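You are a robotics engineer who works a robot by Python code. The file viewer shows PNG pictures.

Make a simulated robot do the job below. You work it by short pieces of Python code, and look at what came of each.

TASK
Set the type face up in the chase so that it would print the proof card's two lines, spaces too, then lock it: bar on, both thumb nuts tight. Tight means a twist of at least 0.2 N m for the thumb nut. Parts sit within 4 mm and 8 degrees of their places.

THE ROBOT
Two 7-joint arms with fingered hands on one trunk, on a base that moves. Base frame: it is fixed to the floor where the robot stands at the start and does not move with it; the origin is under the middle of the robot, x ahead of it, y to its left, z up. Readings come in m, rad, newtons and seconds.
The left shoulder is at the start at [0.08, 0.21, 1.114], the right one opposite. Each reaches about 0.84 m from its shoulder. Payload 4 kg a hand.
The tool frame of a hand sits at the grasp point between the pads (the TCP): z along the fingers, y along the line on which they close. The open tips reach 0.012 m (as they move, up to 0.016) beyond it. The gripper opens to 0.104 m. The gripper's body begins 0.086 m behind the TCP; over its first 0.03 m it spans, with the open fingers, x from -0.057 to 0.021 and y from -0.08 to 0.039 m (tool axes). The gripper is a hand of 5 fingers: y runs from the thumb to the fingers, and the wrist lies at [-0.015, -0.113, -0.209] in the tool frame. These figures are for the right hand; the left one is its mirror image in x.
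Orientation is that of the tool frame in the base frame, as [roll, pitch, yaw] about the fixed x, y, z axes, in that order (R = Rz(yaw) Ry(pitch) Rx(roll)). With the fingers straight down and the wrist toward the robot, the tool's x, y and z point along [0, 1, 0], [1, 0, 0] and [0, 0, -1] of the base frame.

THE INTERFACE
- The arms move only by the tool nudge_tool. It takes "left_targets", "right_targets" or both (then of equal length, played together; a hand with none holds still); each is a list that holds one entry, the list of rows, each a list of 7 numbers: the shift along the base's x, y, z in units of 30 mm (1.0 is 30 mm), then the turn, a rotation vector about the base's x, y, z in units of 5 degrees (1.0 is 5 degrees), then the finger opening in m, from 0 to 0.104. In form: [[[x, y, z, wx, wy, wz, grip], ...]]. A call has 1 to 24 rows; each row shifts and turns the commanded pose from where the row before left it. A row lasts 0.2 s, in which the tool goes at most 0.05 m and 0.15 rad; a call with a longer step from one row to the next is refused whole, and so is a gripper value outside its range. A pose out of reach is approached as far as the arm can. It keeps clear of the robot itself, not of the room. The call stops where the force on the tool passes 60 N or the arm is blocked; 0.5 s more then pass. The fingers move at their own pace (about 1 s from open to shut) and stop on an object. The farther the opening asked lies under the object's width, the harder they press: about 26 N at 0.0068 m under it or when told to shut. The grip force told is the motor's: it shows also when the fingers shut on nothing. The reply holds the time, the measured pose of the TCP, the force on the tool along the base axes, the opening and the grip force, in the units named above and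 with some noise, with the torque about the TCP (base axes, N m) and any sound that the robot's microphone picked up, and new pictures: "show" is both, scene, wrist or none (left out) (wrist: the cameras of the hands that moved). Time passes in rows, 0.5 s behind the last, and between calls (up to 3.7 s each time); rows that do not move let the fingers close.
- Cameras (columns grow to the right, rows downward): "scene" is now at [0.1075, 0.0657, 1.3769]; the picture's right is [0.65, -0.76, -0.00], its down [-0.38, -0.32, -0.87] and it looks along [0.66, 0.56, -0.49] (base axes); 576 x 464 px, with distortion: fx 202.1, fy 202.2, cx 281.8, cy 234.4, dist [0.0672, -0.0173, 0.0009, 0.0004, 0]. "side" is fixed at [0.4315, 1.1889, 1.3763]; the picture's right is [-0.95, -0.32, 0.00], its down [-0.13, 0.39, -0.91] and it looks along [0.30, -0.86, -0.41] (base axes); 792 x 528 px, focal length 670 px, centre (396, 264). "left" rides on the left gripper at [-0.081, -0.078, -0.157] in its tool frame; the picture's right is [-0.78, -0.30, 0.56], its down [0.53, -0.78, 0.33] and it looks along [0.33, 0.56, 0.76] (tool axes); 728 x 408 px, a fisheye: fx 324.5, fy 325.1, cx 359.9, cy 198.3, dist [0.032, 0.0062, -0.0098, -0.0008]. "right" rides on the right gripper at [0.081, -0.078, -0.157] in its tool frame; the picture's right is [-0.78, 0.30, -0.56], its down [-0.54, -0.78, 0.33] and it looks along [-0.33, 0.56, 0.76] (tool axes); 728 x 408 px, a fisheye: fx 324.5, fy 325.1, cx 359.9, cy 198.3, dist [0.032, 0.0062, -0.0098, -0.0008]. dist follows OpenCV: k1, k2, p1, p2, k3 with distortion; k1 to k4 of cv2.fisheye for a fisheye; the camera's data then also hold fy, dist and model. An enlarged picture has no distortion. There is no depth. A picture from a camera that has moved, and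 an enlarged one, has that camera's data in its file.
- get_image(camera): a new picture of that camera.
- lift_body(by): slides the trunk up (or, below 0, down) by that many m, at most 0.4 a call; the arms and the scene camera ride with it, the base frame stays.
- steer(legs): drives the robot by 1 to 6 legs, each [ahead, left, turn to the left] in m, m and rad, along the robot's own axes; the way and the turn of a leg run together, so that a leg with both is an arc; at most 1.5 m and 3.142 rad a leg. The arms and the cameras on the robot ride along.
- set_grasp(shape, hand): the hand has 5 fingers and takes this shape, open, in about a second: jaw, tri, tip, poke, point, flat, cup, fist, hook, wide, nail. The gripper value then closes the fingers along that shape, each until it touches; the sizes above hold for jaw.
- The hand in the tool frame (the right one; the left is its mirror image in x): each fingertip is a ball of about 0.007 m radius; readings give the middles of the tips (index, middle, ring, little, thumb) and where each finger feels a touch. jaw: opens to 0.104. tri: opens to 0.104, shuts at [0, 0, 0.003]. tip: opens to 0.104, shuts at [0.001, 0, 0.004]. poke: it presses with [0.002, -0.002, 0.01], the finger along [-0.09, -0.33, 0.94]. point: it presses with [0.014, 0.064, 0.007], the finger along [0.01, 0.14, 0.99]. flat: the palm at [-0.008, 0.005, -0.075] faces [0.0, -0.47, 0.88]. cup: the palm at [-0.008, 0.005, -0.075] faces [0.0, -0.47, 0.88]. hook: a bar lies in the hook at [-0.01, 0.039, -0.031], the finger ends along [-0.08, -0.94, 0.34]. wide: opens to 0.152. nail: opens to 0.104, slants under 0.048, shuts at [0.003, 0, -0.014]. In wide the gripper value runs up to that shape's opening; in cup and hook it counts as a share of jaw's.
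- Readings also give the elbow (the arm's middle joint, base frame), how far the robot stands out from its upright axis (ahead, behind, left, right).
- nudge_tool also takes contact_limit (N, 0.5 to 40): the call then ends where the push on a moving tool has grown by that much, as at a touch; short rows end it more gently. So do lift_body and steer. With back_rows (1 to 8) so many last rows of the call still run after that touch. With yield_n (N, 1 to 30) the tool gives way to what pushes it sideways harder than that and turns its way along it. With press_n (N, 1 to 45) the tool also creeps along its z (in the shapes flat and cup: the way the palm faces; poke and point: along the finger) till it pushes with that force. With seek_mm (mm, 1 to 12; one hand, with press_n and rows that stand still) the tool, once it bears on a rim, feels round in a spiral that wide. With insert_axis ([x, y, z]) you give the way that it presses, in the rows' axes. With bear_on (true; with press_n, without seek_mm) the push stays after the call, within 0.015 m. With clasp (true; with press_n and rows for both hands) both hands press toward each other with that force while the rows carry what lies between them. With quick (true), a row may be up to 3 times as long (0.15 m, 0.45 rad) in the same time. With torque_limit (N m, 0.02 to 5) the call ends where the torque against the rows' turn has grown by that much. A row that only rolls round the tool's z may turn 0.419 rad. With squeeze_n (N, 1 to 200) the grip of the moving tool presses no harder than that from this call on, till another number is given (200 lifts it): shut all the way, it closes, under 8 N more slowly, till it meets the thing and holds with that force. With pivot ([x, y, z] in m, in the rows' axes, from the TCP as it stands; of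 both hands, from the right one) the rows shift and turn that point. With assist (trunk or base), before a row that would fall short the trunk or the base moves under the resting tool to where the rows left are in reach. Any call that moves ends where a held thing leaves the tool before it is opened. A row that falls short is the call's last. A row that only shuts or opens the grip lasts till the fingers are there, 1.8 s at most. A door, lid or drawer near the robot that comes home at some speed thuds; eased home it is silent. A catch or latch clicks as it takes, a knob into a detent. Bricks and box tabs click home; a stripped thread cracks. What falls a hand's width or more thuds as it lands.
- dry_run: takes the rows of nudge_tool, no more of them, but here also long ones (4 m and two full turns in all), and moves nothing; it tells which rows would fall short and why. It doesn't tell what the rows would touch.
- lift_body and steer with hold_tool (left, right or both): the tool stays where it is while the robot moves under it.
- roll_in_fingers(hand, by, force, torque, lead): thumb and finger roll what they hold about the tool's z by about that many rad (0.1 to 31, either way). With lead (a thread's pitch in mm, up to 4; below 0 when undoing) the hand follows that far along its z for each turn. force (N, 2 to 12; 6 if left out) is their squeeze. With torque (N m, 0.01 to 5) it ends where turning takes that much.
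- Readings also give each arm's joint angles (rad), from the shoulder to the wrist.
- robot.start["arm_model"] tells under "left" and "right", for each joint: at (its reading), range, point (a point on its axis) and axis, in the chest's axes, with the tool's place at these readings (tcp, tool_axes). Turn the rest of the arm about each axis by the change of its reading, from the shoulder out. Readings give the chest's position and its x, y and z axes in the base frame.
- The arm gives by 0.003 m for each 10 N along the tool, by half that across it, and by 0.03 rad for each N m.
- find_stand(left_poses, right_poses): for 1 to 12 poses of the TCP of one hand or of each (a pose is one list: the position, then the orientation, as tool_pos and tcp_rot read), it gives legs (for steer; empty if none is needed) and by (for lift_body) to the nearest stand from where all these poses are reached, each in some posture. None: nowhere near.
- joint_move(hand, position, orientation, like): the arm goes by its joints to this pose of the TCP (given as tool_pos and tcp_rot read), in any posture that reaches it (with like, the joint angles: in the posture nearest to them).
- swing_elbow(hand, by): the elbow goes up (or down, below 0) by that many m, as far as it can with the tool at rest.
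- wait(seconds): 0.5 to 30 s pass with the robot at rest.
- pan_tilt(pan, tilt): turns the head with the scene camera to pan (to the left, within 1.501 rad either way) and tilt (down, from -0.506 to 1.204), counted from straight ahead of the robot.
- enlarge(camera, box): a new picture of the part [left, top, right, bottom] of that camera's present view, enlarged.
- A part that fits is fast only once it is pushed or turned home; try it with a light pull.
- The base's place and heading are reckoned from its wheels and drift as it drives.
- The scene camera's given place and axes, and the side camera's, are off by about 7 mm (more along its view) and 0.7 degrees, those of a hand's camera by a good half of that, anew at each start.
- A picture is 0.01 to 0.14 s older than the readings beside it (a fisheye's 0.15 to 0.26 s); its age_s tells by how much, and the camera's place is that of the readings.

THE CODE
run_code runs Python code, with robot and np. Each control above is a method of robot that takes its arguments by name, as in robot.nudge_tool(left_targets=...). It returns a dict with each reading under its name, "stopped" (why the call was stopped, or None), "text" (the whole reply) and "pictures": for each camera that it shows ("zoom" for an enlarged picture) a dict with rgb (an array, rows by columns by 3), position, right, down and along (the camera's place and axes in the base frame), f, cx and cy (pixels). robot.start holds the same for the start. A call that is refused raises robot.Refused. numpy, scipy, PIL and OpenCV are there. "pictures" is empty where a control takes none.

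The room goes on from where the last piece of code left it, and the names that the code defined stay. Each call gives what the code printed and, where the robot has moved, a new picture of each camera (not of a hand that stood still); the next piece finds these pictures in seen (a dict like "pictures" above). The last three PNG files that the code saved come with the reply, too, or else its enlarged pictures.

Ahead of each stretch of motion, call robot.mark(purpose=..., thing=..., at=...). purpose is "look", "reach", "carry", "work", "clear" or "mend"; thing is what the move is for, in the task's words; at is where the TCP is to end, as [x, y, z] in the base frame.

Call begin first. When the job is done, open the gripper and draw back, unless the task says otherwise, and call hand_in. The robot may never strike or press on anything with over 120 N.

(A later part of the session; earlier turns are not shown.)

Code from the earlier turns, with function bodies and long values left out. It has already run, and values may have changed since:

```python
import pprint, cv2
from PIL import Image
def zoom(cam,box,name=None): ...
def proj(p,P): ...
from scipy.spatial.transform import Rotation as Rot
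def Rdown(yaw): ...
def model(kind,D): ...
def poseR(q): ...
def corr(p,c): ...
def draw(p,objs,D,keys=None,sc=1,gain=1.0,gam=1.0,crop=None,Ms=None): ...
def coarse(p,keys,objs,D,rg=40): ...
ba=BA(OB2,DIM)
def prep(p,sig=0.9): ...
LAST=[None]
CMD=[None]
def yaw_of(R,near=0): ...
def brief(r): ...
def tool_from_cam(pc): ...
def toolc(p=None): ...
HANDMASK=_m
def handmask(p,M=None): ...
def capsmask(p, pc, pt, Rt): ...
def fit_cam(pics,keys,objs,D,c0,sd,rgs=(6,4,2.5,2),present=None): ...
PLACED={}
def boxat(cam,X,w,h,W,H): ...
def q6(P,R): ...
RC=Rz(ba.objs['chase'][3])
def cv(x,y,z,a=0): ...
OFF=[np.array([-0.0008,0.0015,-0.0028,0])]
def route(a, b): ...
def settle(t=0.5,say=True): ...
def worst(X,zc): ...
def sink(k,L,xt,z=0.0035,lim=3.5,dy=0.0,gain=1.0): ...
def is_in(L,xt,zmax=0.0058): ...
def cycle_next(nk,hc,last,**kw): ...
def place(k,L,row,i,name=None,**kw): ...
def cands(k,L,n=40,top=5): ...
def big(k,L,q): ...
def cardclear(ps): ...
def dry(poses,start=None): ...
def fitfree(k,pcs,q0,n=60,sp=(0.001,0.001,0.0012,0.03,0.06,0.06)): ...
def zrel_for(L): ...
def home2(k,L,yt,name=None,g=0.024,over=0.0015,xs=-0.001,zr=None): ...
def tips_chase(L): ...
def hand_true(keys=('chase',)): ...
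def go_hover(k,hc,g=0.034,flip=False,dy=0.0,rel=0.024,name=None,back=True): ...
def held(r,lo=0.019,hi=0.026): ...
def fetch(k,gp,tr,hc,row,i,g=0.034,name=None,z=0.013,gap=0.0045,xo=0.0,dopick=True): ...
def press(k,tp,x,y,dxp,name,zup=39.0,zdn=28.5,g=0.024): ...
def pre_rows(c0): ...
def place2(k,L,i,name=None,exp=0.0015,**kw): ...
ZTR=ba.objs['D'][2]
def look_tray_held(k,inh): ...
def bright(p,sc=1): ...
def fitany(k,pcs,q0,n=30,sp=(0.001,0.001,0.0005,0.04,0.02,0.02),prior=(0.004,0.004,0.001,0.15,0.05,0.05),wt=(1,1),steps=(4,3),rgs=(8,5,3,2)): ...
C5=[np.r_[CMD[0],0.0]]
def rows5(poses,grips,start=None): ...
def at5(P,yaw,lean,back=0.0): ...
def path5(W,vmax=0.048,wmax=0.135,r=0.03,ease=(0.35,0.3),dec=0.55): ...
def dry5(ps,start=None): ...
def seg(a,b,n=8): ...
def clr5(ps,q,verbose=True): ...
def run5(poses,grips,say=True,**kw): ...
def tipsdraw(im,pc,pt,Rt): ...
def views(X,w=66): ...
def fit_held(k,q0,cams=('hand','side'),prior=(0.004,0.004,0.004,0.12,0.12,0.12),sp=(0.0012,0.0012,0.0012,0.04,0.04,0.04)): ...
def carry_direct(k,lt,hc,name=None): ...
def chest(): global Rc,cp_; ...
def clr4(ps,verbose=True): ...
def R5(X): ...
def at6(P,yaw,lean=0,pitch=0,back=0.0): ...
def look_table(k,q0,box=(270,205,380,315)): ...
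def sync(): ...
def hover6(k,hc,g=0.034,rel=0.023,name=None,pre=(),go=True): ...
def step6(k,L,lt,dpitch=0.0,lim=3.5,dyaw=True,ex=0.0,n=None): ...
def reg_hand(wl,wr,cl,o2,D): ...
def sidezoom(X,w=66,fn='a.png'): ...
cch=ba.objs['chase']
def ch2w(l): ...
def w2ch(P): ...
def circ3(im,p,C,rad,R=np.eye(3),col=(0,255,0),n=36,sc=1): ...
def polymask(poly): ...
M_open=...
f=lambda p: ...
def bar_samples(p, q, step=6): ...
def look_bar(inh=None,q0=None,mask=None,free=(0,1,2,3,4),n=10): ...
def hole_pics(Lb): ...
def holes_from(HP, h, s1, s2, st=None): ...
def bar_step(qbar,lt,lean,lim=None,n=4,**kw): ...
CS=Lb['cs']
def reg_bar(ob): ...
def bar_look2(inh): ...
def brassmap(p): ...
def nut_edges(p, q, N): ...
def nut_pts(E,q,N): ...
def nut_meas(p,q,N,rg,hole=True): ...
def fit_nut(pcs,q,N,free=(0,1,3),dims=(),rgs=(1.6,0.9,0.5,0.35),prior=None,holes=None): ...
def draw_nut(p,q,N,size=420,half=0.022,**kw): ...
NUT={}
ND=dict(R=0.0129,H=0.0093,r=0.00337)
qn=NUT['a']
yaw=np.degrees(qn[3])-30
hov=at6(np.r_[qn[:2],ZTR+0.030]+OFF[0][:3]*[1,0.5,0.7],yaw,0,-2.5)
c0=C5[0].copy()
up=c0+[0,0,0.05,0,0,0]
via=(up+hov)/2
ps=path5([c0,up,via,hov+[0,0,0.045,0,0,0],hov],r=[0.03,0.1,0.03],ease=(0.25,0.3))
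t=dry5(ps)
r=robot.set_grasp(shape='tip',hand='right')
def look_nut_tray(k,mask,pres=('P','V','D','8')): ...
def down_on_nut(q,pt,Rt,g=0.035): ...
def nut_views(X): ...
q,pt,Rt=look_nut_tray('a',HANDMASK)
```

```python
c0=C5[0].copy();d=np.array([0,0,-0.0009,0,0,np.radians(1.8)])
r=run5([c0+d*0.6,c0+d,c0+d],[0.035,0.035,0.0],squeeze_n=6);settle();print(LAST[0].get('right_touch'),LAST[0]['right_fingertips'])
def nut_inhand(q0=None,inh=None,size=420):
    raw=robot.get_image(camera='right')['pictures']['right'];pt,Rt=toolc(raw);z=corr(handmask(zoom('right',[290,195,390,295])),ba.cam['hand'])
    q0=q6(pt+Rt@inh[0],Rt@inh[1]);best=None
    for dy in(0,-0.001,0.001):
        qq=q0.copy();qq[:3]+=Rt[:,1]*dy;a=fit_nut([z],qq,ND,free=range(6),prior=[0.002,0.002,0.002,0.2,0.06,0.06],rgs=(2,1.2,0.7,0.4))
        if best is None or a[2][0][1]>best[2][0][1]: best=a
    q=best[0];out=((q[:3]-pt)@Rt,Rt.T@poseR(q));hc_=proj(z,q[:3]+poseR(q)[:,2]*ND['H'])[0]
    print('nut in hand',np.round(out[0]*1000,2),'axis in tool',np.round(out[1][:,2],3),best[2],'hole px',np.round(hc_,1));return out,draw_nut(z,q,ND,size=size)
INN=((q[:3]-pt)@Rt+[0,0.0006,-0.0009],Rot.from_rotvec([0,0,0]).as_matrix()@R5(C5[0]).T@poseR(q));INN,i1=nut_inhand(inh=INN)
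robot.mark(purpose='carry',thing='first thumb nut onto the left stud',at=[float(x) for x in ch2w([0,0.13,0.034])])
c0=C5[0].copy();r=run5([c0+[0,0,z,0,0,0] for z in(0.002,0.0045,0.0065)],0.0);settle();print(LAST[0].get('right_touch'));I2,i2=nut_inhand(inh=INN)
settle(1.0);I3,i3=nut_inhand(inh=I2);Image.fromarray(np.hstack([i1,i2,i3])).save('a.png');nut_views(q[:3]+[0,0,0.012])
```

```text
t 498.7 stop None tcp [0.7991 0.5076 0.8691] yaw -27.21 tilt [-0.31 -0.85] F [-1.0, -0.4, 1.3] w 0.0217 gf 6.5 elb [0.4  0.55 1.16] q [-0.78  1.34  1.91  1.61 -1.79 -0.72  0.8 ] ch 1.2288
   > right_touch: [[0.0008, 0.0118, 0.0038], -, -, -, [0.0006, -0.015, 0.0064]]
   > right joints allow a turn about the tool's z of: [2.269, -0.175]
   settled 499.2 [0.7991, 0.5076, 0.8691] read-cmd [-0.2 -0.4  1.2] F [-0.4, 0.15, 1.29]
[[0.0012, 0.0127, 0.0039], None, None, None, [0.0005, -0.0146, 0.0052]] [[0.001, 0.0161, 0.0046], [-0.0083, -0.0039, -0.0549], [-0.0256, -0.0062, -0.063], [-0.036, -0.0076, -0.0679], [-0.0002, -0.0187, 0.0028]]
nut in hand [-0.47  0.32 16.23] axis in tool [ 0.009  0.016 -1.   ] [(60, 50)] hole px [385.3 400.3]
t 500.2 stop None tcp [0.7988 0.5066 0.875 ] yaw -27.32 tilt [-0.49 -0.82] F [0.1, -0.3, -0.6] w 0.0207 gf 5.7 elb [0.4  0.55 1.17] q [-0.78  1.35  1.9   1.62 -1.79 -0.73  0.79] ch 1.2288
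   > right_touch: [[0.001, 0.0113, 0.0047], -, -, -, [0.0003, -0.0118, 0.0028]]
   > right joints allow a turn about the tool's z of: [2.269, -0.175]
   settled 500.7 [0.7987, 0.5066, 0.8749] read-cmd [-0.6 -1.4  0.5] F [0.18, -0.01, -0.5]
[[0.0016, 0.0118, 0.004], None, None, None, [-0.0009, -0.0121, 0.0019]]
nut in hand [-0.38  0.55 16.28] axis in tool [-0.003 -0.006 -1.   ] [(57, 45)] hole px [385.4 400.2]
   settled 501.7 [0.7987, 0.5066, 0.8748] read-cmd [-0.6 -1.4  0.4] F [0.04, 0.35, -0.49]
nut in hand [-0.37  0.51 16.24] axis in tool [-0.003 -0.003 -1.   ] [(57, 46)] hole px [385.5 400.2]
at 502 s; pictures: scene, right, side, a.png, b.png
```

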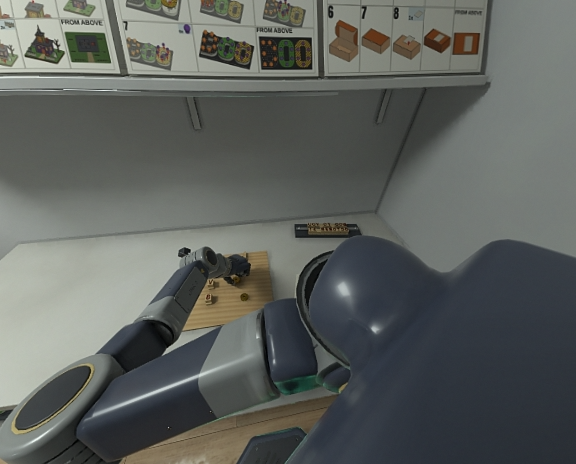

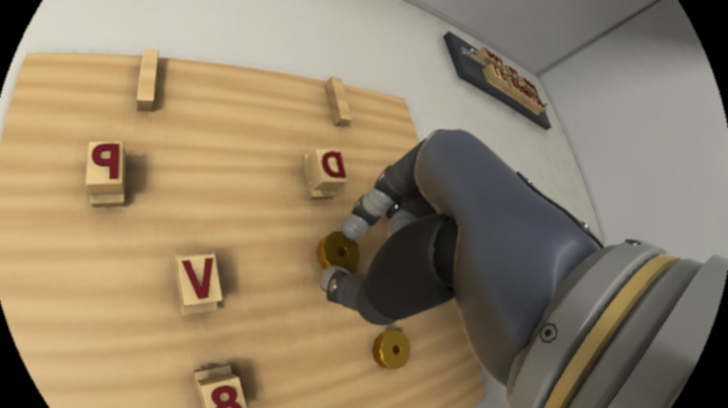

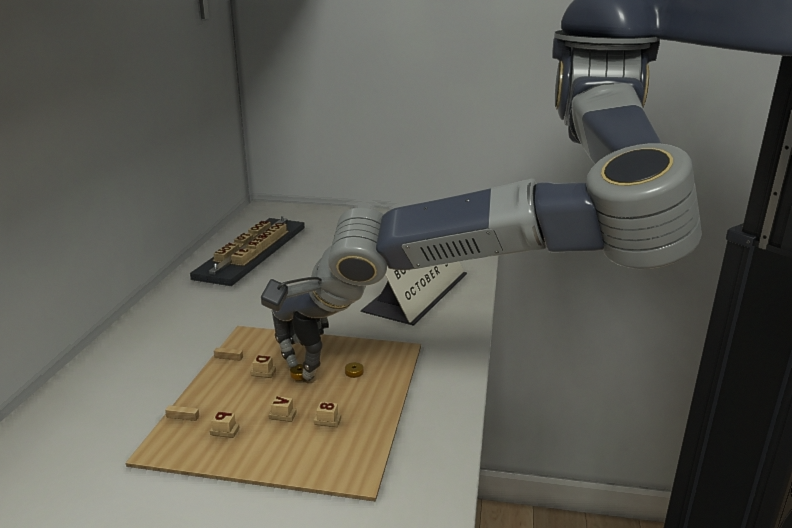

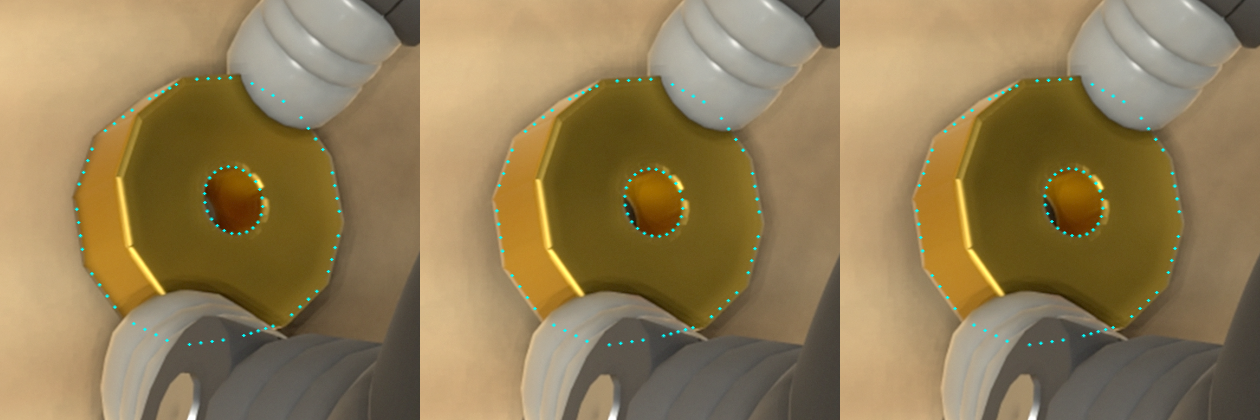

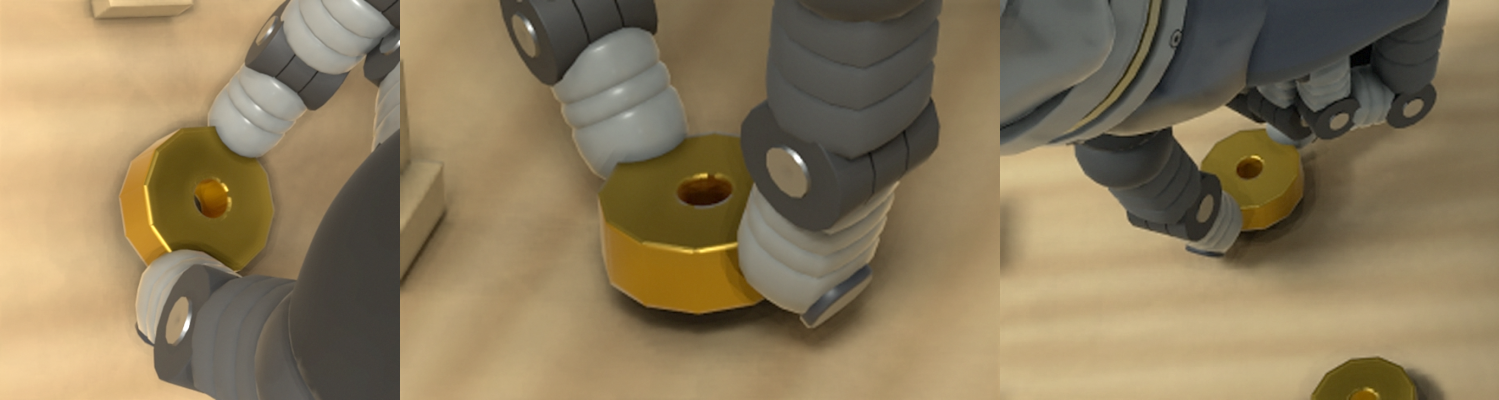

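```python
INN=(np.array([0.0011,-0.0011,0.0130]),I3[1].copy())
def nut_target(ys,z,yaw,off):
    X=np.r_[0,0,0,np.radians(yaw),C5[0][4],C5[0][5]];X[:3]=ch2w([0,ys,z])-R5(X)@INN[0]+off;return X
hov=nut_target(0.130,0.0295,-5,np.array([-0.0008,0.0005,-0.0012]));c0=C5[0].copy();up=c0.copy();up[2]=0.925
ps=path5([c0,up,hov+[0,0,0.028,0,0,0],hov],r=[0.035,0.03],ease=(0.3,0.22));t=dry5(ps);print(len(ps),t,cardclear(ps[:,:4]));chest();clr5(ps,np.array(LAST[0]['right_joint angles']));assert t.startswith('every')
r=run5(ps,0.0);assert not r['stopped'];settle();print(LAST[0].get('right_touch'))
BARQ=np.r_[ch2w([0,0,0.0079]),cch[3],0,0]
def look_nut(ys,inh,q0=None,wins=([190,130,400,340],[300,230,480,405]),keys=('chase','1','3','U'),mask=None,prior=(0.002,0.002,0.002,0.3,0.06,0.06)):
    raw=robot.get_image(camera='right')['pictures']['right'];ob=dict(PLACED,chase=cch,bar=BARQ);D=ba.D
    ws=[handmask(prep(zoom('right',w)),mask) for w in wins];pt,Rt=toolc(raw);qn=q6(pt+Rt@inh[0],Rt@inh[1]) if q0 is None else q0
    for w in ws:
        pc=corr(w,ba.cam['hand']);m=np.zeros(w['mask'].shape,np.uint8);a=np.arange(24)*np.pi/12
        P=np.vstack([np.c_[0.0145*np.cos(a),0.0145*np.sin(a),0*a+z] for z in(-0.001,0.011)])@poseR(qn).T+qn[:3];cv2.fillConvexPoly(m,cv2.convexHull(proj(pc,P).astype(np.int32)),1);w['mask']=w['mask']|(m>0)
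    res_=[]
    for t in range(8):
        c=ba.cam['hand'].copy();c[:3]+=np.random.RandomState(t).randn(3)*0.0013*(t>0)
        res_.append(fit_cam(ws,list(keys),ob,D,c,[0.002]*3+[0.003]*3,rgs=(10,6,4,2.5,2)))
    res_.sort(key=lambda a:-a[1]['inl']*a[1]['n']);c=res_[0][0];pt,Rt=tool_from_cam(corr(raw,c));print(res_[0][1],'tcp',np.round(w2ch(pt)*1000,2),'reading',np.round(w2ch(LAST[0]['right_tool_pos'])*1000,2),'next',np.round(w2ch(tool_from_cam(corr(raw,res_[1][0]))[0])*1000,2))
    if q0 is None: qn=q6(pt+Rt@inh[0],Rt@inh[1])
    z=corr(handmask(zoom('right',[285,195,395,305]),mask),c);sd=corr(zoom('side',boxat('side',qn[:3],66,44,792,528)),CS);capsmask(sd,sd,pt,Rt);best=None
    for dz in(0,-0.001,0.001):
        for ph in(0,0.17,-0.17):
            qq=qn.copy();qq[2]+=dz;qq[3]+=ph;a=fit_nut([z,sd],qq,ND,free=range(6),prior=list(prior),rgs=(2,1.2,0.7,0.4),holes=[True,False])
            if best is None or sum(x[1] for x in a[2])>sum(x[1] for x in best[2]): best=a
    q=best[0];l=w2ch(q[:3]);ax=RC.T@poseR(q)[:,2];print('nut',np.round((l-[0,ys,0])*1000,2),'tilt',np.round(np.degrees(ax[:2]),1),'phase',round(np.degrees(q[3])%30,1),best[2],'in hand',np.round((q[:3]-pt)@Rt*1000,1))
    ims=[draw_nut(p,q,ND,size=480,half=0.026) for p in(z,sd)]+[cv2.resize(draw(corr(ws[0],c),ob,D,keys=list(keys),gain=1.2,gam=0.8),(480,480),interpolation=cv2.INTER_AREA)]
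    Image.fromarray(np.hstack(ims)).save('look.png');return dict(q=q,l=l,pt=pt,Rt=Rt,inhand=((q[:3]-pt)@Rt,Rt.T@poseR(q)),c=c,z=z,sd=sd)
Ln=look_nut(0.130,INN)
```

```text
13 every row is in reach 0.1305442081310845
card 0.135 cam 0.168 knuckles 0.054 arm 0.094 elbow end [0.73 0.41 1.2 ] q [ 0.51  1.46  1.86  0.92 -1.28 -0.68 -0.61] cam at [1.019 0.357 1.057]
t 504.8 stop None tcp [1.0927 0.269  0.899 ] yaw -5.15 tilt [ 0.09 -0.96] F [0.5, -0.7, -0.9] w 0.0207 gf 5.8 elb [0.73 0.41 1.19] q [ 0.51  1.42  1.83  0.92 -1.22 -0.69 -0.61] ch 1.2358
   > right_touch: [[0.0011, 0.0115, 0.0043], -, -, -, [-0.0005, -0.0112, 0.0038]]
   > right joints allow a turn about the tool's z of: [1.222, -1.047]
   settled 505.3 [1.0924, 0.2686, 0.8992] read-cmd [ 0.5 -1.1 -1.7] F [0.11, 0.01, -0.02]
[[0.0007, 0.0118, 0.0038], None, None, None, [-0.0003, -0.0117, 0.0038]]
{'n': 409, 'inl': 0.85, 'med': 0.23} tcp [  2.2  129.69  42.62] reading [  0.44 128.21  39.64] next [  2.31 128.67  42.13]
nut [ 1.95  0.72 28.79] tilt [0.1 0.2] phase 28.2 [(57, 34), (27, 20)] in hand [ 1.  -0.6 13.8]
at 505 s; pictures: scene, right, side, look.png
```

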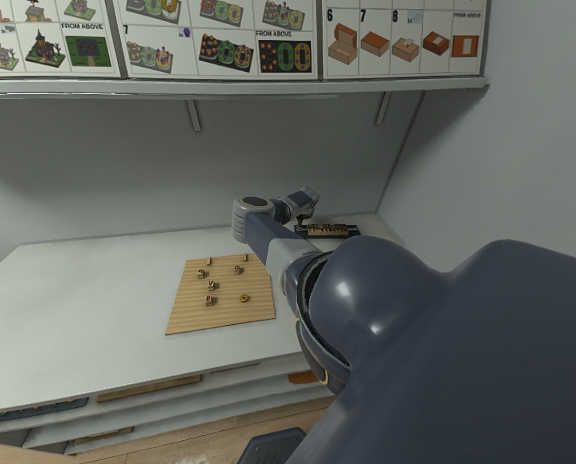

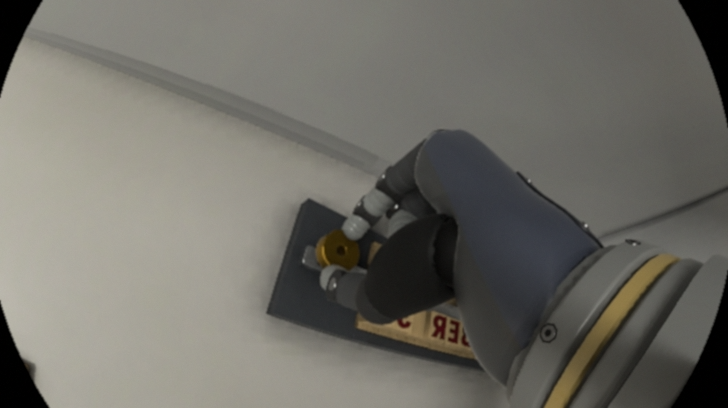

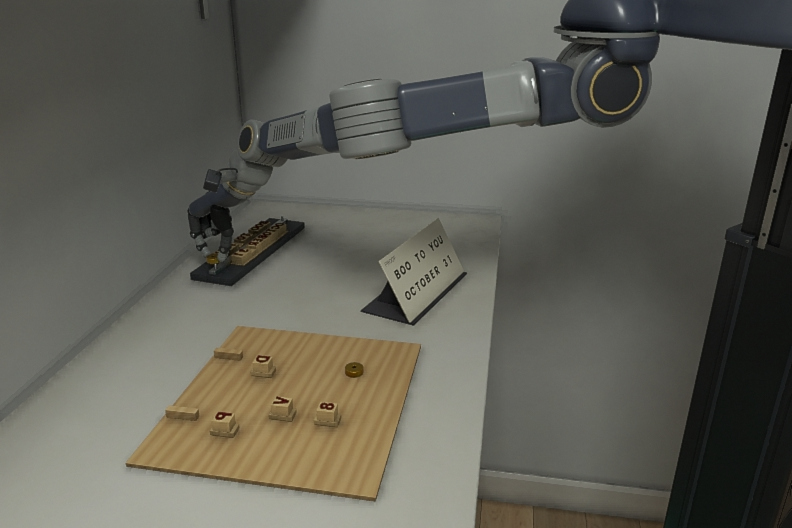

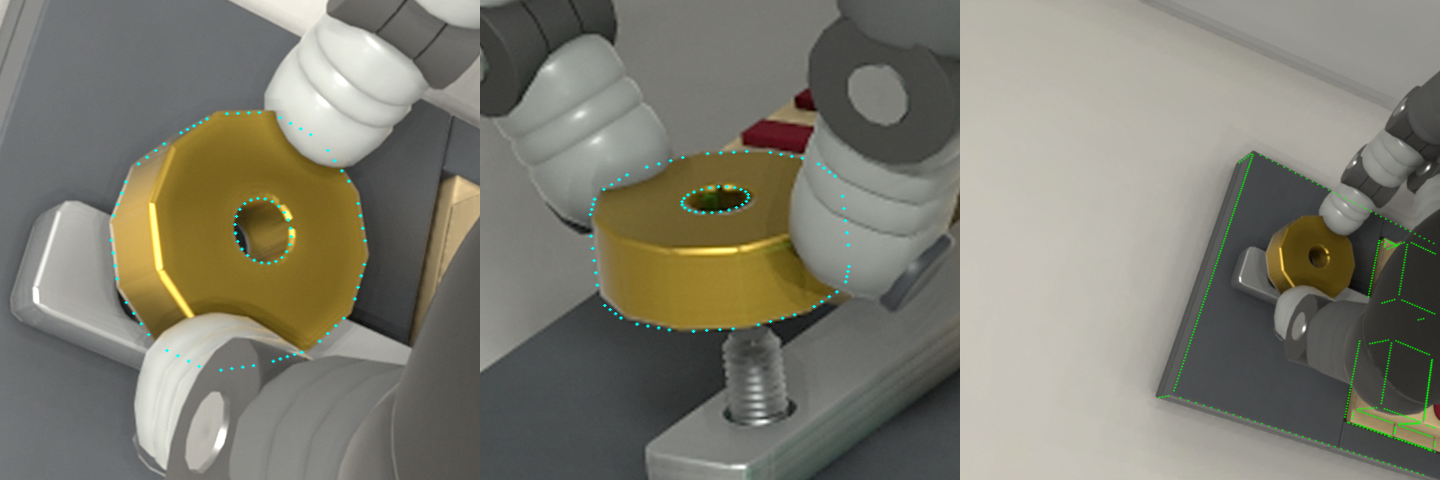

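```python
def nut_step(Ln,ys,z,lim=None,n=3,gain=1.0):
    l=Ln['l'];d=np.r_[RC@[-l[0]*gain,(ys-l[1])*gain,z-l[2]],0,0,0];c0=C5[0].copy();print('move',np.round(d[:3]*1000,2))
    ps=[c0+d*np.array([a,a,t**1.3,0,0,0]) for t in np.linspace(0,1,n+1)[1:] for a in[min(1,2.5*t)]]
    r=run5(ps,0.0,**({'contact_limit':lim} if lim else {}))
    if r['stopped']: print('   sync',sync());C5[0][:3]=CMD[0][:3]
    settle();print(LAST[0].get('right_touch'))
nut_step(Ln,0.130,0.0243);Ln=look_nut(0.130,Ln['inhand'],wins=([240,170,400,350],[330,260,480,405]))
```

```text
move [-1.93 -0.78 -4.49]
t 507.1 stop None tcp [1.0902 0.2702 0.8958] yaw -4.63 tilt [-0.01 -0.84] F [0.4, -0.6, -0.8] w 0.0207 gf 6.7 elb [0.73 0.41 1.2 ] q [ 0.5   1.42  1.83  0.93 -1.2  -0.69 -0.64] ch 1.2358
   > right_touch: [[0.0005, 0.0117, 0.0047], -, -, -, [0.0004, -0.0115, 0.004]]
   > right joints allow a turn about the tool's z of: [1.222, -1.047]
   settled 507.6 [1.0905, 0.2701, 0.896] read-cmd [ 0.5  1.2 -0.4] F [-0.41, -0.1, -0.32]
[[0.0002, 0.0122, 0.0036], None, None, None, [-0.0004, -0.0125, 0.005]]
{'n': 425, 'inl': 0.83, 'med': 0.26} tcp [ -0.28 129.04  38.68] reading [ -1.42 129.76  36.44] next [ -0.28 129.04  38.68]
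nut [-0.79  0.14 25.25] tilt [ 0.4 -0.1] phase 26.7 [(59, 36), (29, 25)] in hand [ 1.  -0.8 13.4]
at 508 s; pictures: scene, right, side, look.png
```

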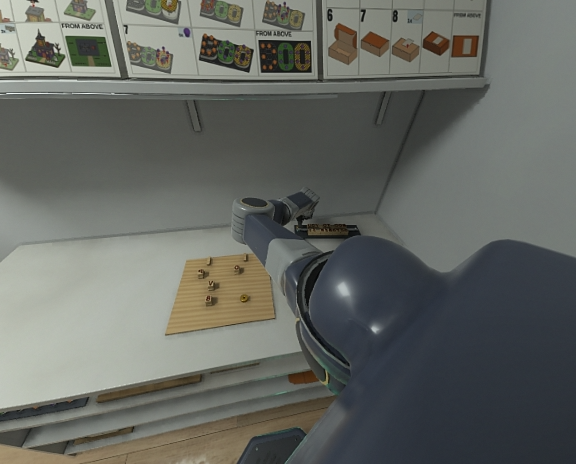

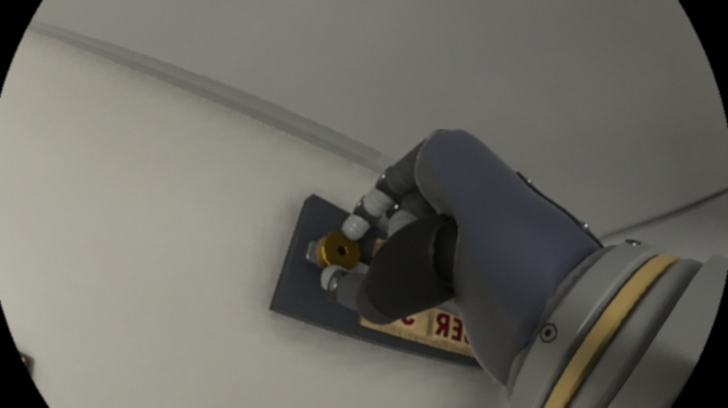

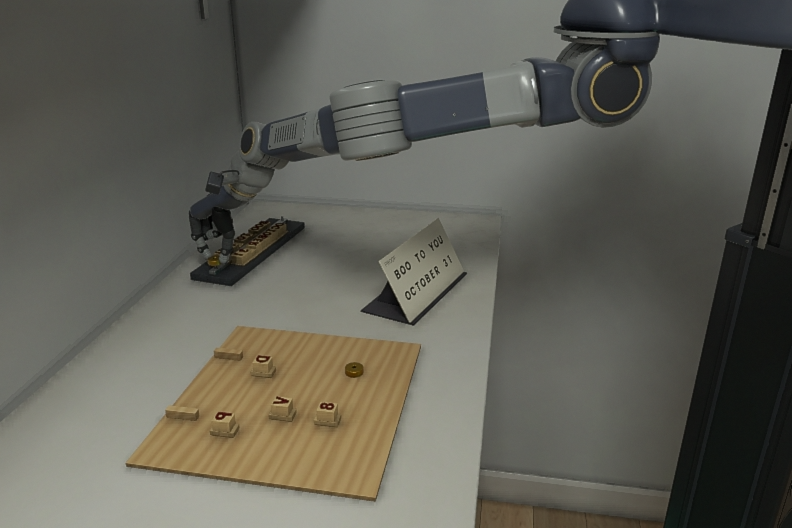

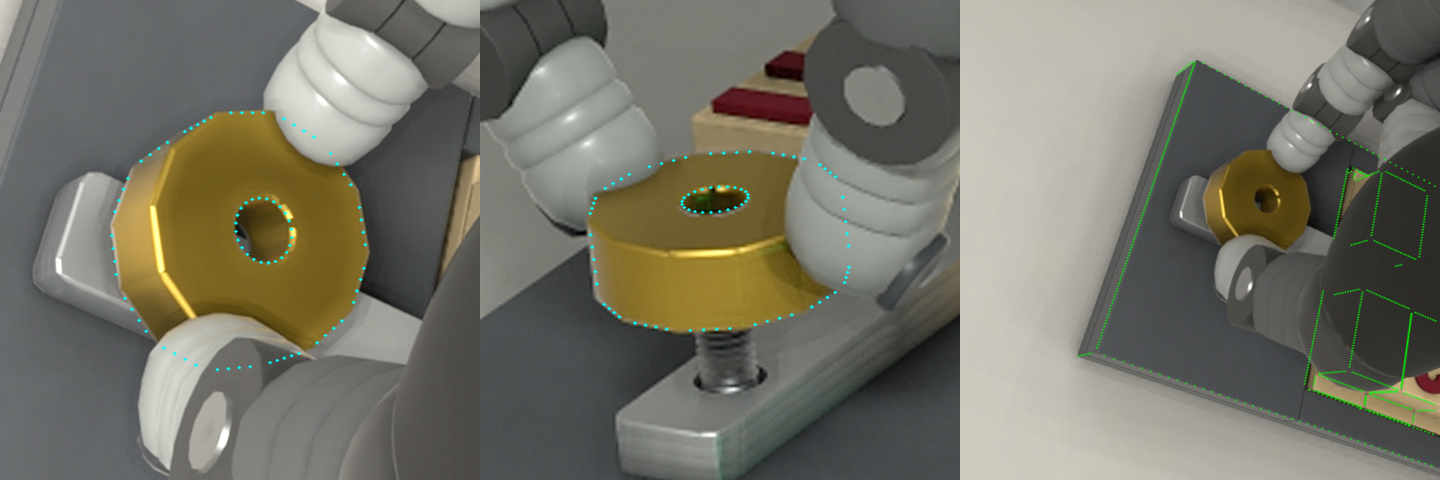

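```python
nut_step(Ln,0.130,0.0180,lim=2.5,n=6,gain=0.8);Ln=look_nut(0.130,Ln['inhand'],wins=([240,170,400,350],[330,260,480,405]))
```

```text
move [ 0.63 -0.09 -7.25]
t 509.3 stop None tcp [1.0908 0.2703 0.8881] yaw -4.63 tilt [-0.01 -0.84] F [0.6, 0.3, 0.1] w 0.0207 gf 6.1 elb [0.73 0.41 1.19] q [ 0.51  1.4   1.83  0.91 -1.2  -0.68 -0.64] ch 1.2358
   > right_touch: [[0.0003, 0.0123, 0.004], -, -, -, [0.0001, -0.013, 0.0033]]
   > right joints allow a turn about the tool's z of: [1.222, -1.047]
   settled 509.8 [1.0908, 0.2703, 0.8885] read-cmd [ 0.1  1.5 -0.6] F [0.28, 0.27, -0.39]
[[0.0001, 0.0119, 0.0042], None, None, None, [0.0, -0.0118, 0.004]]
{'n': 414, 'inl': 0.78, 'med': 0.26} tcp [ -0.1  129.66  32.26] reading [ -1.11 129.95  28.94] next [ -0.04 129.6   32.03]
nut [-0.04  0.28 17.82] tilt [ 0.3 -0.3] phase 29.4 [(58, 32), (32, 26)] in hand [ 0.6 -0.2 14.4]
at 510 s; pictures: scene, right, side, look.png
```

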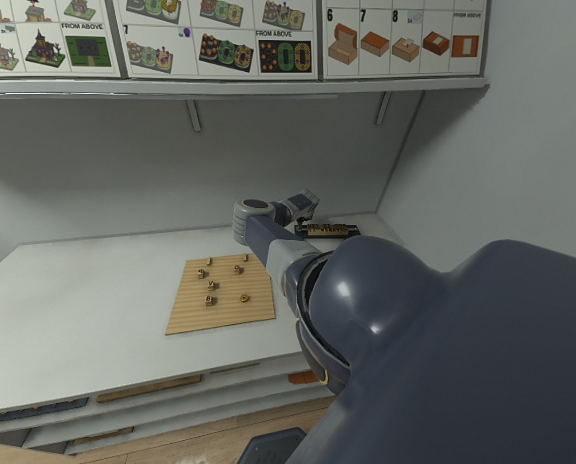

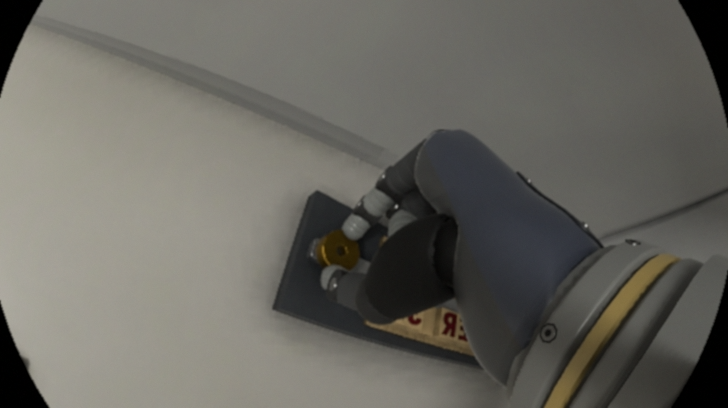

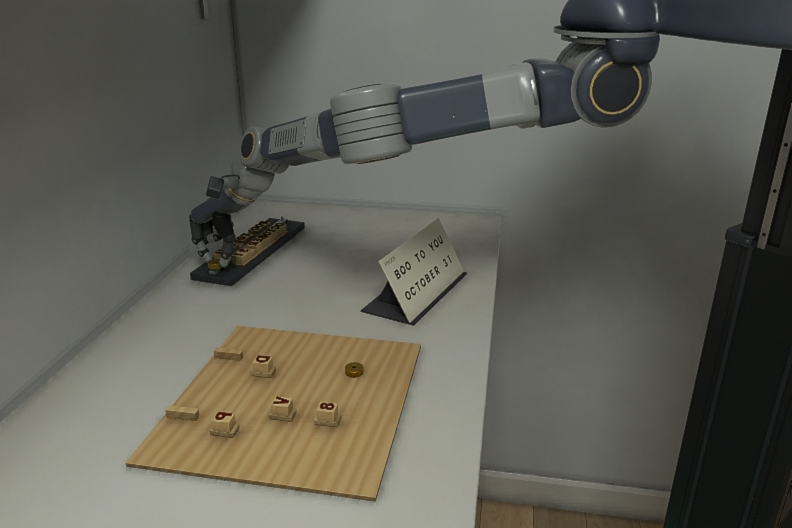

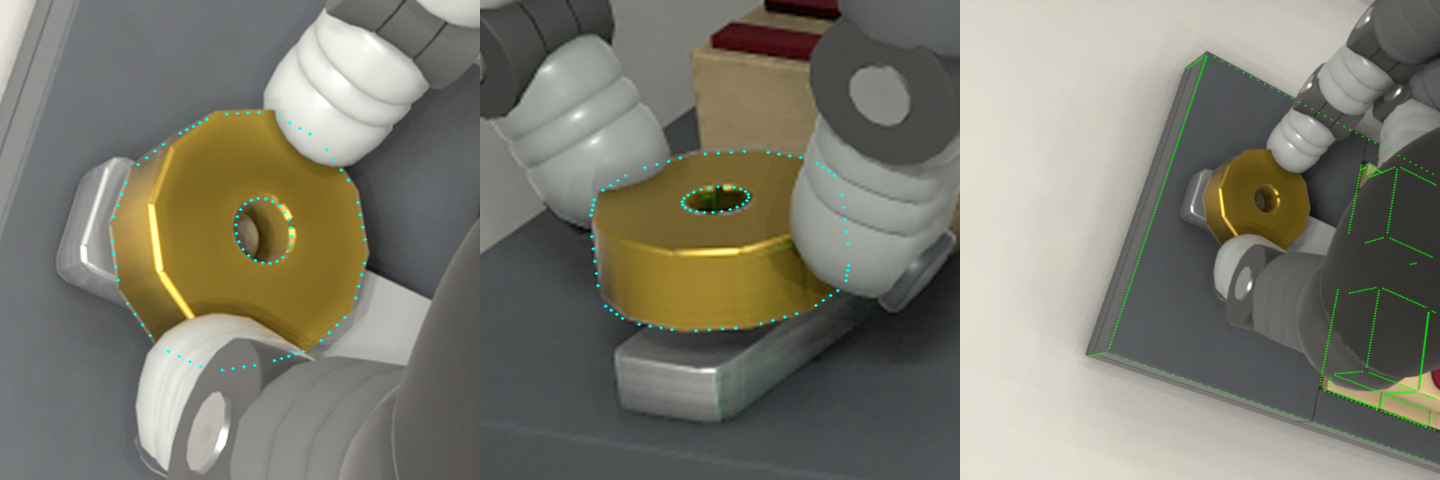

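```python
nut_step(Ln,0.130,0.0128,lim=2.5,n=6,gain=0.5);Ln=look_nut(0.130,Ln['inhand'],wins=([240,170,400,350],[330,260,480,405]))
```

```text
move [ 0.02 -0.14 -5.02]
t 511.6 stop stopped in row 6 (right hand): the force on the tool changed by as much as was asked; the commanded pose now lies on the row's line, as far along as the tool got tcp [1.0907 0.2683 0.8871] yaw -4.63 tilt [-0.02 -0.95] F [1.3, 1.5, 0.6] w 0.0207 gf 5.9 elb [0.73 0.41 1.19] q [ 0.51  1.4   1.83  0.91 -1.19 -0.68 -0.63] ch 1.2358
   > right_touch: [[0.0004, 0.0126, 0.0041], -, -, -, [-0.0018, -0.0118, 0.0037]]
   > right joints allow a turn about the tool's z of: [1.222, -1.047]
   > stopped in row 6 (right hand): the force on the tool changed by as much as was asked; the commanded pose now lies on the row's line, as far along as the tool got
   sync [-0.     -0.0002  0.0022]
   settled 512.1 [1.0909, 0.2681, 0.8871] read-cmd [ 0.3 -0.4  0.8] F [0.28, 1.57, 1.03]
[[-0.0003, 0.0119, 0.0042], None, None, None, [0.0004, -0.0114, 0.0033]]
{'n': 426, 'inl': 0.78, 'med': 0.25} tcp [  0.58 129.56  29.94] reading [ -1.08 127.75  27.54] next [  1.29 125.26  25.77]
nut [ 0.02  0.68 16.44] tilt [ 1.5 -0.2] phase 0.1 [(59, 35), (31, 22)] in hand [ 1.  -0.8 13.5]
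at 512 s; pictures: scene, side, look.png
```

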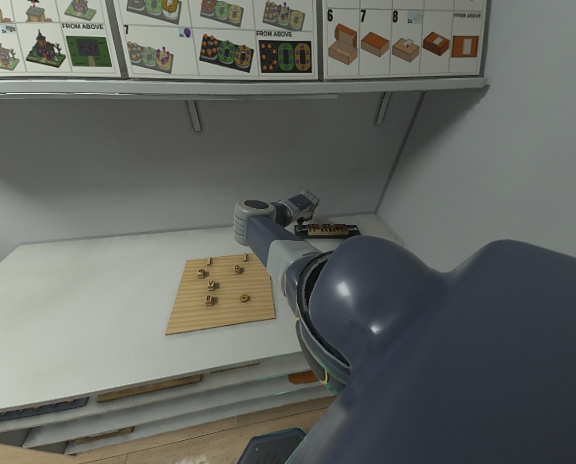

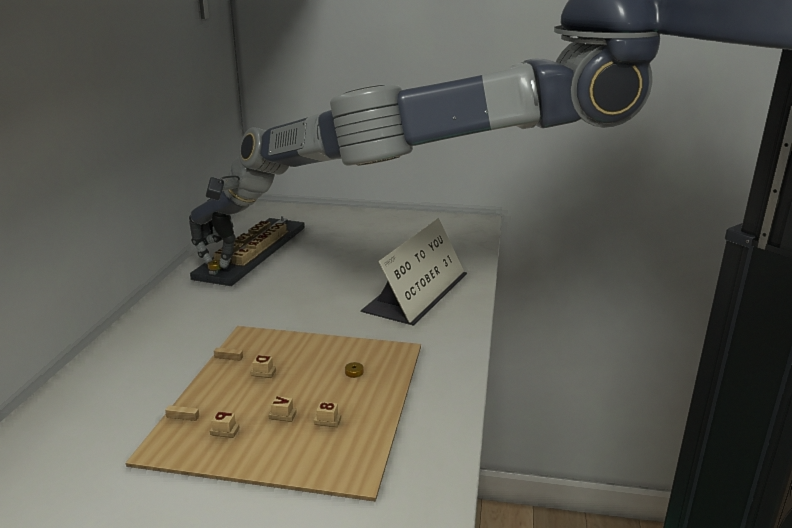

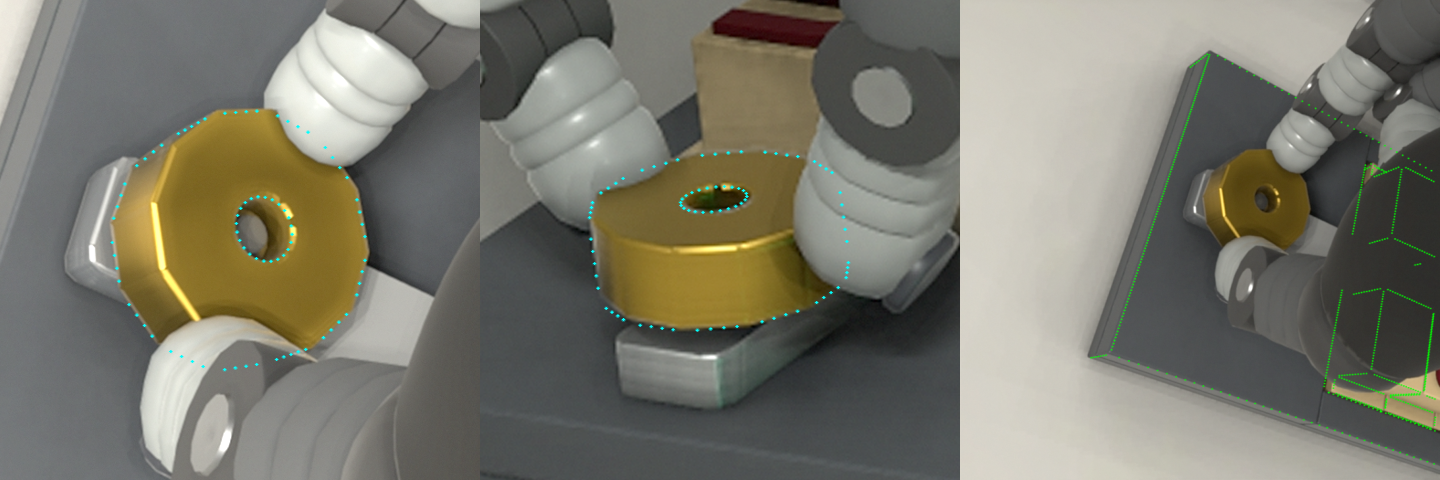

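```python
c0=C5[0].copy();d=np.r_[cv(-0.4,0.9,-2.6),0,0,np.radians(0.7)]
robot.mark(purpose='work',thing='first thumb nut: run it down',at=[float(x) for x in (c0+d)[:3]])
r=run5([c0+d*[1,1,0,0,0,0]*0.5+[0,0,0.0005,0,0,0],c0+d*0.6,c0+d],0.030)
r=robot.roll_in_fingers(hand='right',by=6.28,force=5,torque=0.06,lead=1.0);LAST[0]=r;print(r['text'][r['text'].find('right_tool_pos'):]);print([k for k in r if not k.startswith('left')])
settle();Ln=look_nut(0.130,None,q0=Ln['q']-[0,0,0.0008,0,0,0],wins=([240,170,400,350],[330,260,480,405]))
```

```text
Traceback (most recent call last):
  File "code183", line 2, in <module>
    robot.mark(purpose='work',thing='first thumb nut: run it down',at=[float(x) for x in (c0+d)[:3]])
                                                                                          ~~^~
ValueError: operands could not be broadcast together with shapes (6,) (7,)
at 512 s; pictures: none, as the robot has not moved
```

```python
c0=C5[0].copy();d=np.r_[cv(-0.4,0.9,-2.6),0,np.radians(0.7)]
robot.mark(purpose='work',thing='first thumb nut: run it down',at=[float(x) for x in (c0+d)[:3]])
r=run5([c0+d*np.array([0.5,0.5,0,0,0,0]),c0+d*0.6,c0+d],0.030)
r=robot.roll_in_fingers(hand='right',by=6.28,force=5,torque=0.06,lead=1.0);LAST[0]=r;print(r['text'][r['text'].find('right_tool_pos'):]);print([k for k in r if not k.startswith('left')])
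settle();Ln=look_nut(0.130,None,q0=Ln['q']-[0,0,0.0008,0,0,0],wins=([240,170,400,350],[330,260,480,405]))
```

```text
t 513.8 stop None tcp [1.0907 0.27   0.8841] yaw -4.69 tilt [-0.02 -0.26] F [-0.3, -0.2, 0.1] w 0.0292 gf 0.0 elb [0.73 0.41 1.18] q [ 0.52  1.39  1.82  0.9  -1.2  -0.68 -0.61] ch 1.2349
   > right joints allow a turn about the tool's z of: [1.047, -1.047]
right_tool_pos: [1.0901, 0.2685, 0.8837]
right_tcp_rot: [-3.138, 0.001, 1.491]
right_wrist_force: [0.1, -0.6, 0.7]
right_mean force: [0.32, 0.19, 0.12]
right_moment: [-0.01, 0.0, -0.01]
right_gripper_width: 0.0256
right_gripper_force: 0.1
right_shape: tip
right_fingertips: [[0.0049, 0.0206, 0.0052], [-0.0086, -0.0029, -0.0495], [-0.0255, -0.006, -0.0566], [-0.0359, -0.0069, -0.064], [-0.005, -0.0215, 0.0033]]
right_joint angles: [0.52, 1.386, 1.819, 0.885, -1.216, -0.689, -0.6]
right_elbow: [0.7271, 0.4116, 1.1873]
trunk travel left (down, up): [-0.61, 0.23]
robot x, y, heading: [0.2507, 0.3217, 0.959]
stands out: [0.479, 0.27, 0.551, 0.769]
chest position: [0.253, 0.3214, 1.2349]
chest axes: [[0.5738, 0.819, -0.0019], [-0.819, 0.5738, 0.0001], [0.0012, 0.0016, 1.0]]
head pan, tilt: [-0.949, 0.721]
fingers rolled: 6.283
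strokes: 9
['stopped', 'text', 't', 'right_tool_pos', 'right_tcp_rot', 'right_wrist_force', 'right_mean force', 'right_moment', 'right_gripper_width', 'right_gripper_force', 'right_shape', 'right_fingertips', 'right_joint angles', 'right_elbow', 'trunk travel left (down, up)', 'robot x, y, heading', 'stands out', 'chest position', 'chest axes', 'head pan, tilt', 'fingers rolled', 'strokes', 'pictures']
   settled 534.9 [1.0903, 0.2686, 0.8838] read-cmd [ 0.1 -0.8  0.1] F [-0.14, -0.5, -0.01]
{'n': 362, 'inl': 0.83, 'med': 0.25} tcp [ -0.42 130.19  25.98] reading [ -1.66 128.27  24.24] next [ -0.43 130.2   26.  ]
nut [-0.27  0.9  15.22] tilt [ 1.9 -0.3] phase 15.3 [(60, 39), (28, 22)] in hand [ 0.8  0.1 10.8]
at 535 s; pictures: scene, right, side, look.png
```

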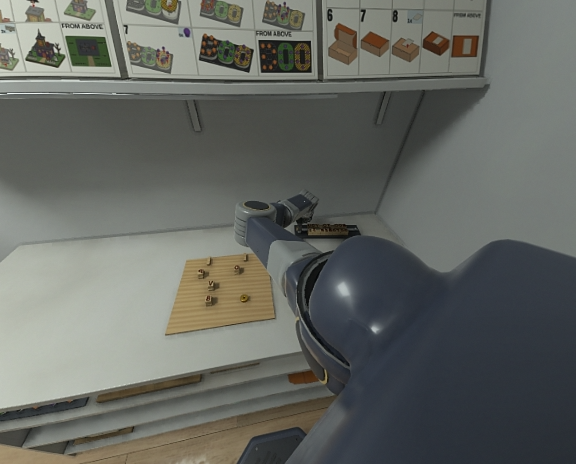

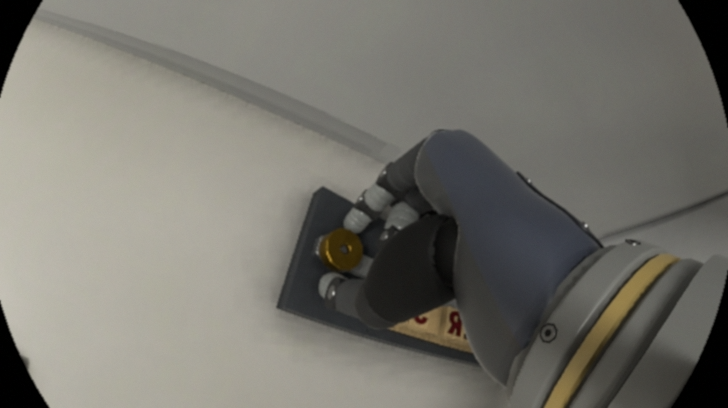

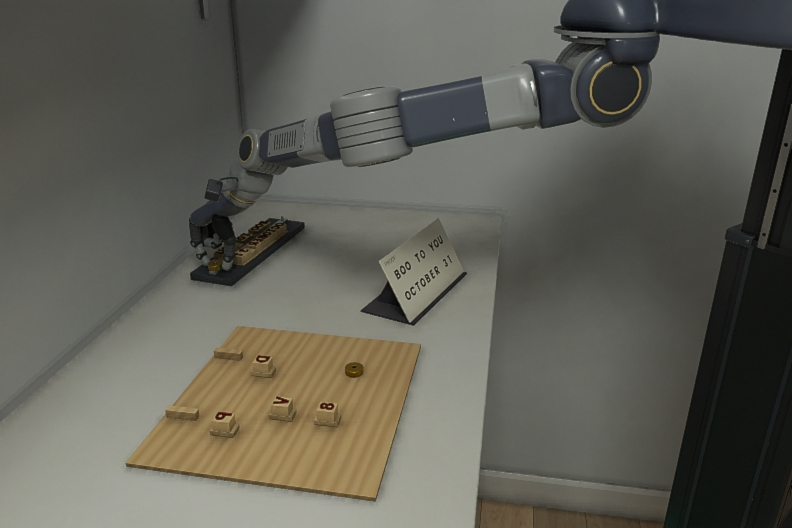

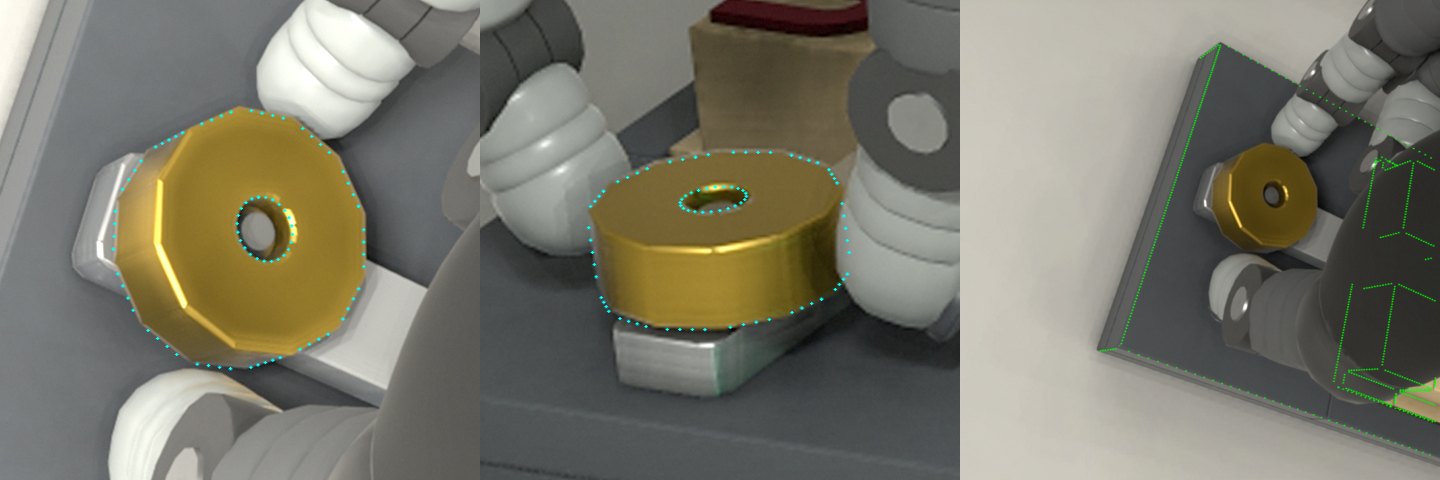

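```python
def end_views(fn='a.png'):
    out=[]
    for y in(0.133,-0.130):
        p=corr(zoom('side',boxat('side',ch2w([0,y,0.016]),48,32,792,528)),CS);im=bright(p).copy()
        E=model('bar',dict(ba.D,bl=0.2856))[0]@poseR(BARQ).T+BARQ[:3]
        for a,b in E:
            X=np.linspace(a,b,240 if np.linalg.norm(a-b)>0.1 else 10)
            for uu,vv in proj(p,X): cv2.circle(im,(int(uu*16),int(vv*16)),12,(0,255,0),-1,cv2.LINE_AA,4)
        out.append(im[60:470,130:660])
    Image.fromarray(cv2.resize(np.hstack(out),None,fx=1.5,fy=1.5,interpolation=cv2.INTER_CUBIC)).save(fn)
end_views()
```

```text
at 535 s; pictures: a.png
```

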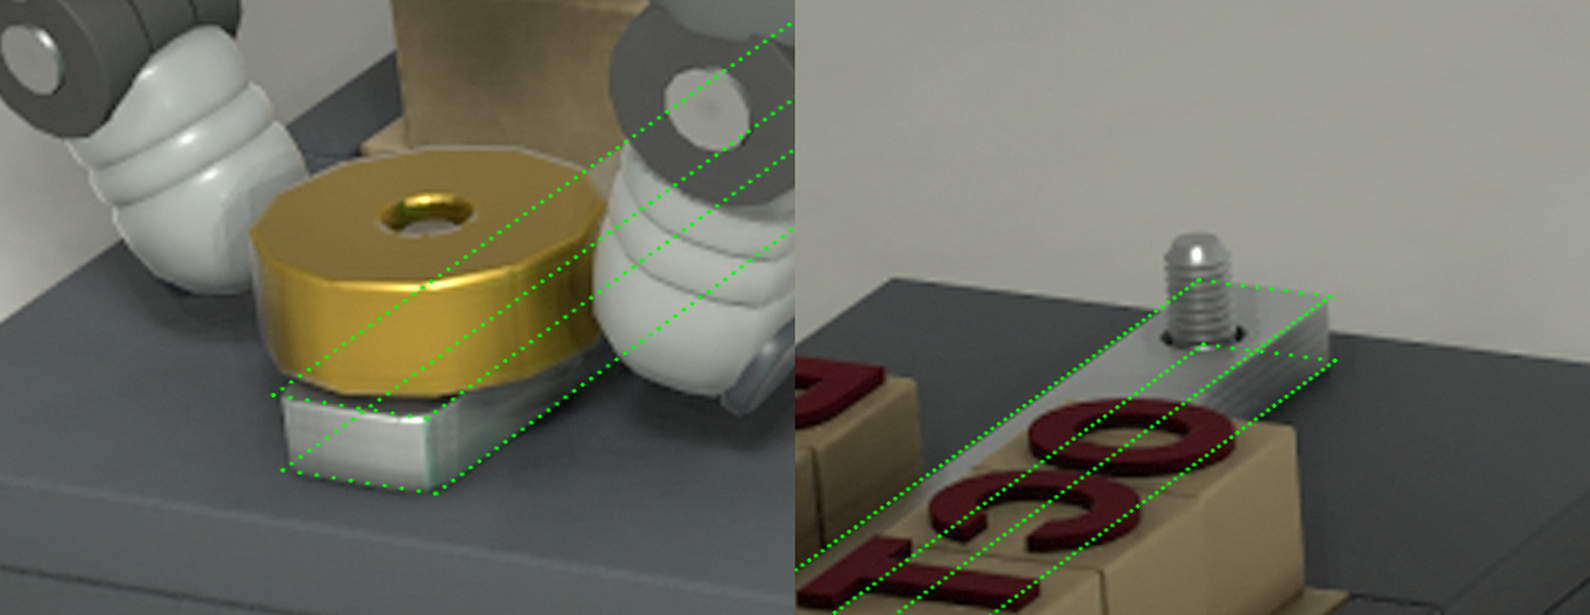

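```python
def roll(by,**kw):
    r=robot.roll_in_fingers(hand='right',by=by,**kw);LAST[0]=r;t=r['text'];print('t',r['t'],'stopped',r['stopped'],'tcp',r['right_tool_pos'],r['right_tcp_rot'],'F',r['right_wrist_force'],'M',r['right_moment'],'w',r['right_gripper_width'],'|',t[t.find('head pan'):].split('\n',1)[1].replace('\n',' ; '));return r
r=roll(4.9,force=5,torque=0.05,lead=1.1);settle();end_views();Ln=look_nut(0.130,None,q0=Ln['q']-[0,0,0.0008,0,0,0],wins=([240,170,400,350],[330,260,480,405]))
```

```text
t 551.5 stopped None tcp [1.0899, 0.2702, 0.8833] [-3.138, 0.001, 1.491] F [0.2, -0.4, 1.0] M [-0.05, 0.02, -0.03] w 0.0242 | fingers rolled: 4.869 ; strokes: 7
   settled 552.0 [1.09, 0.2705, 0.8834] read-cmd [-0.2  1.1 -0.3] F [-0.33, -0.12, -0.13]
{'n': 365, 'inl': 0.8, 'med': 0.25} tcp [ -0.7  130.2   24.86] reading [ -1.9  130.18  23.84] next [ -0.7  130.19  24.82]
nut [-0.12  0.96 14.18] tilt [ 1.3 -0.7] phase 6.3 [(60, 46), (27, 20)] in hand [ 0.9  0.5 10.7]
at 552 s; pictures: scene, side, a.png, look.png
```

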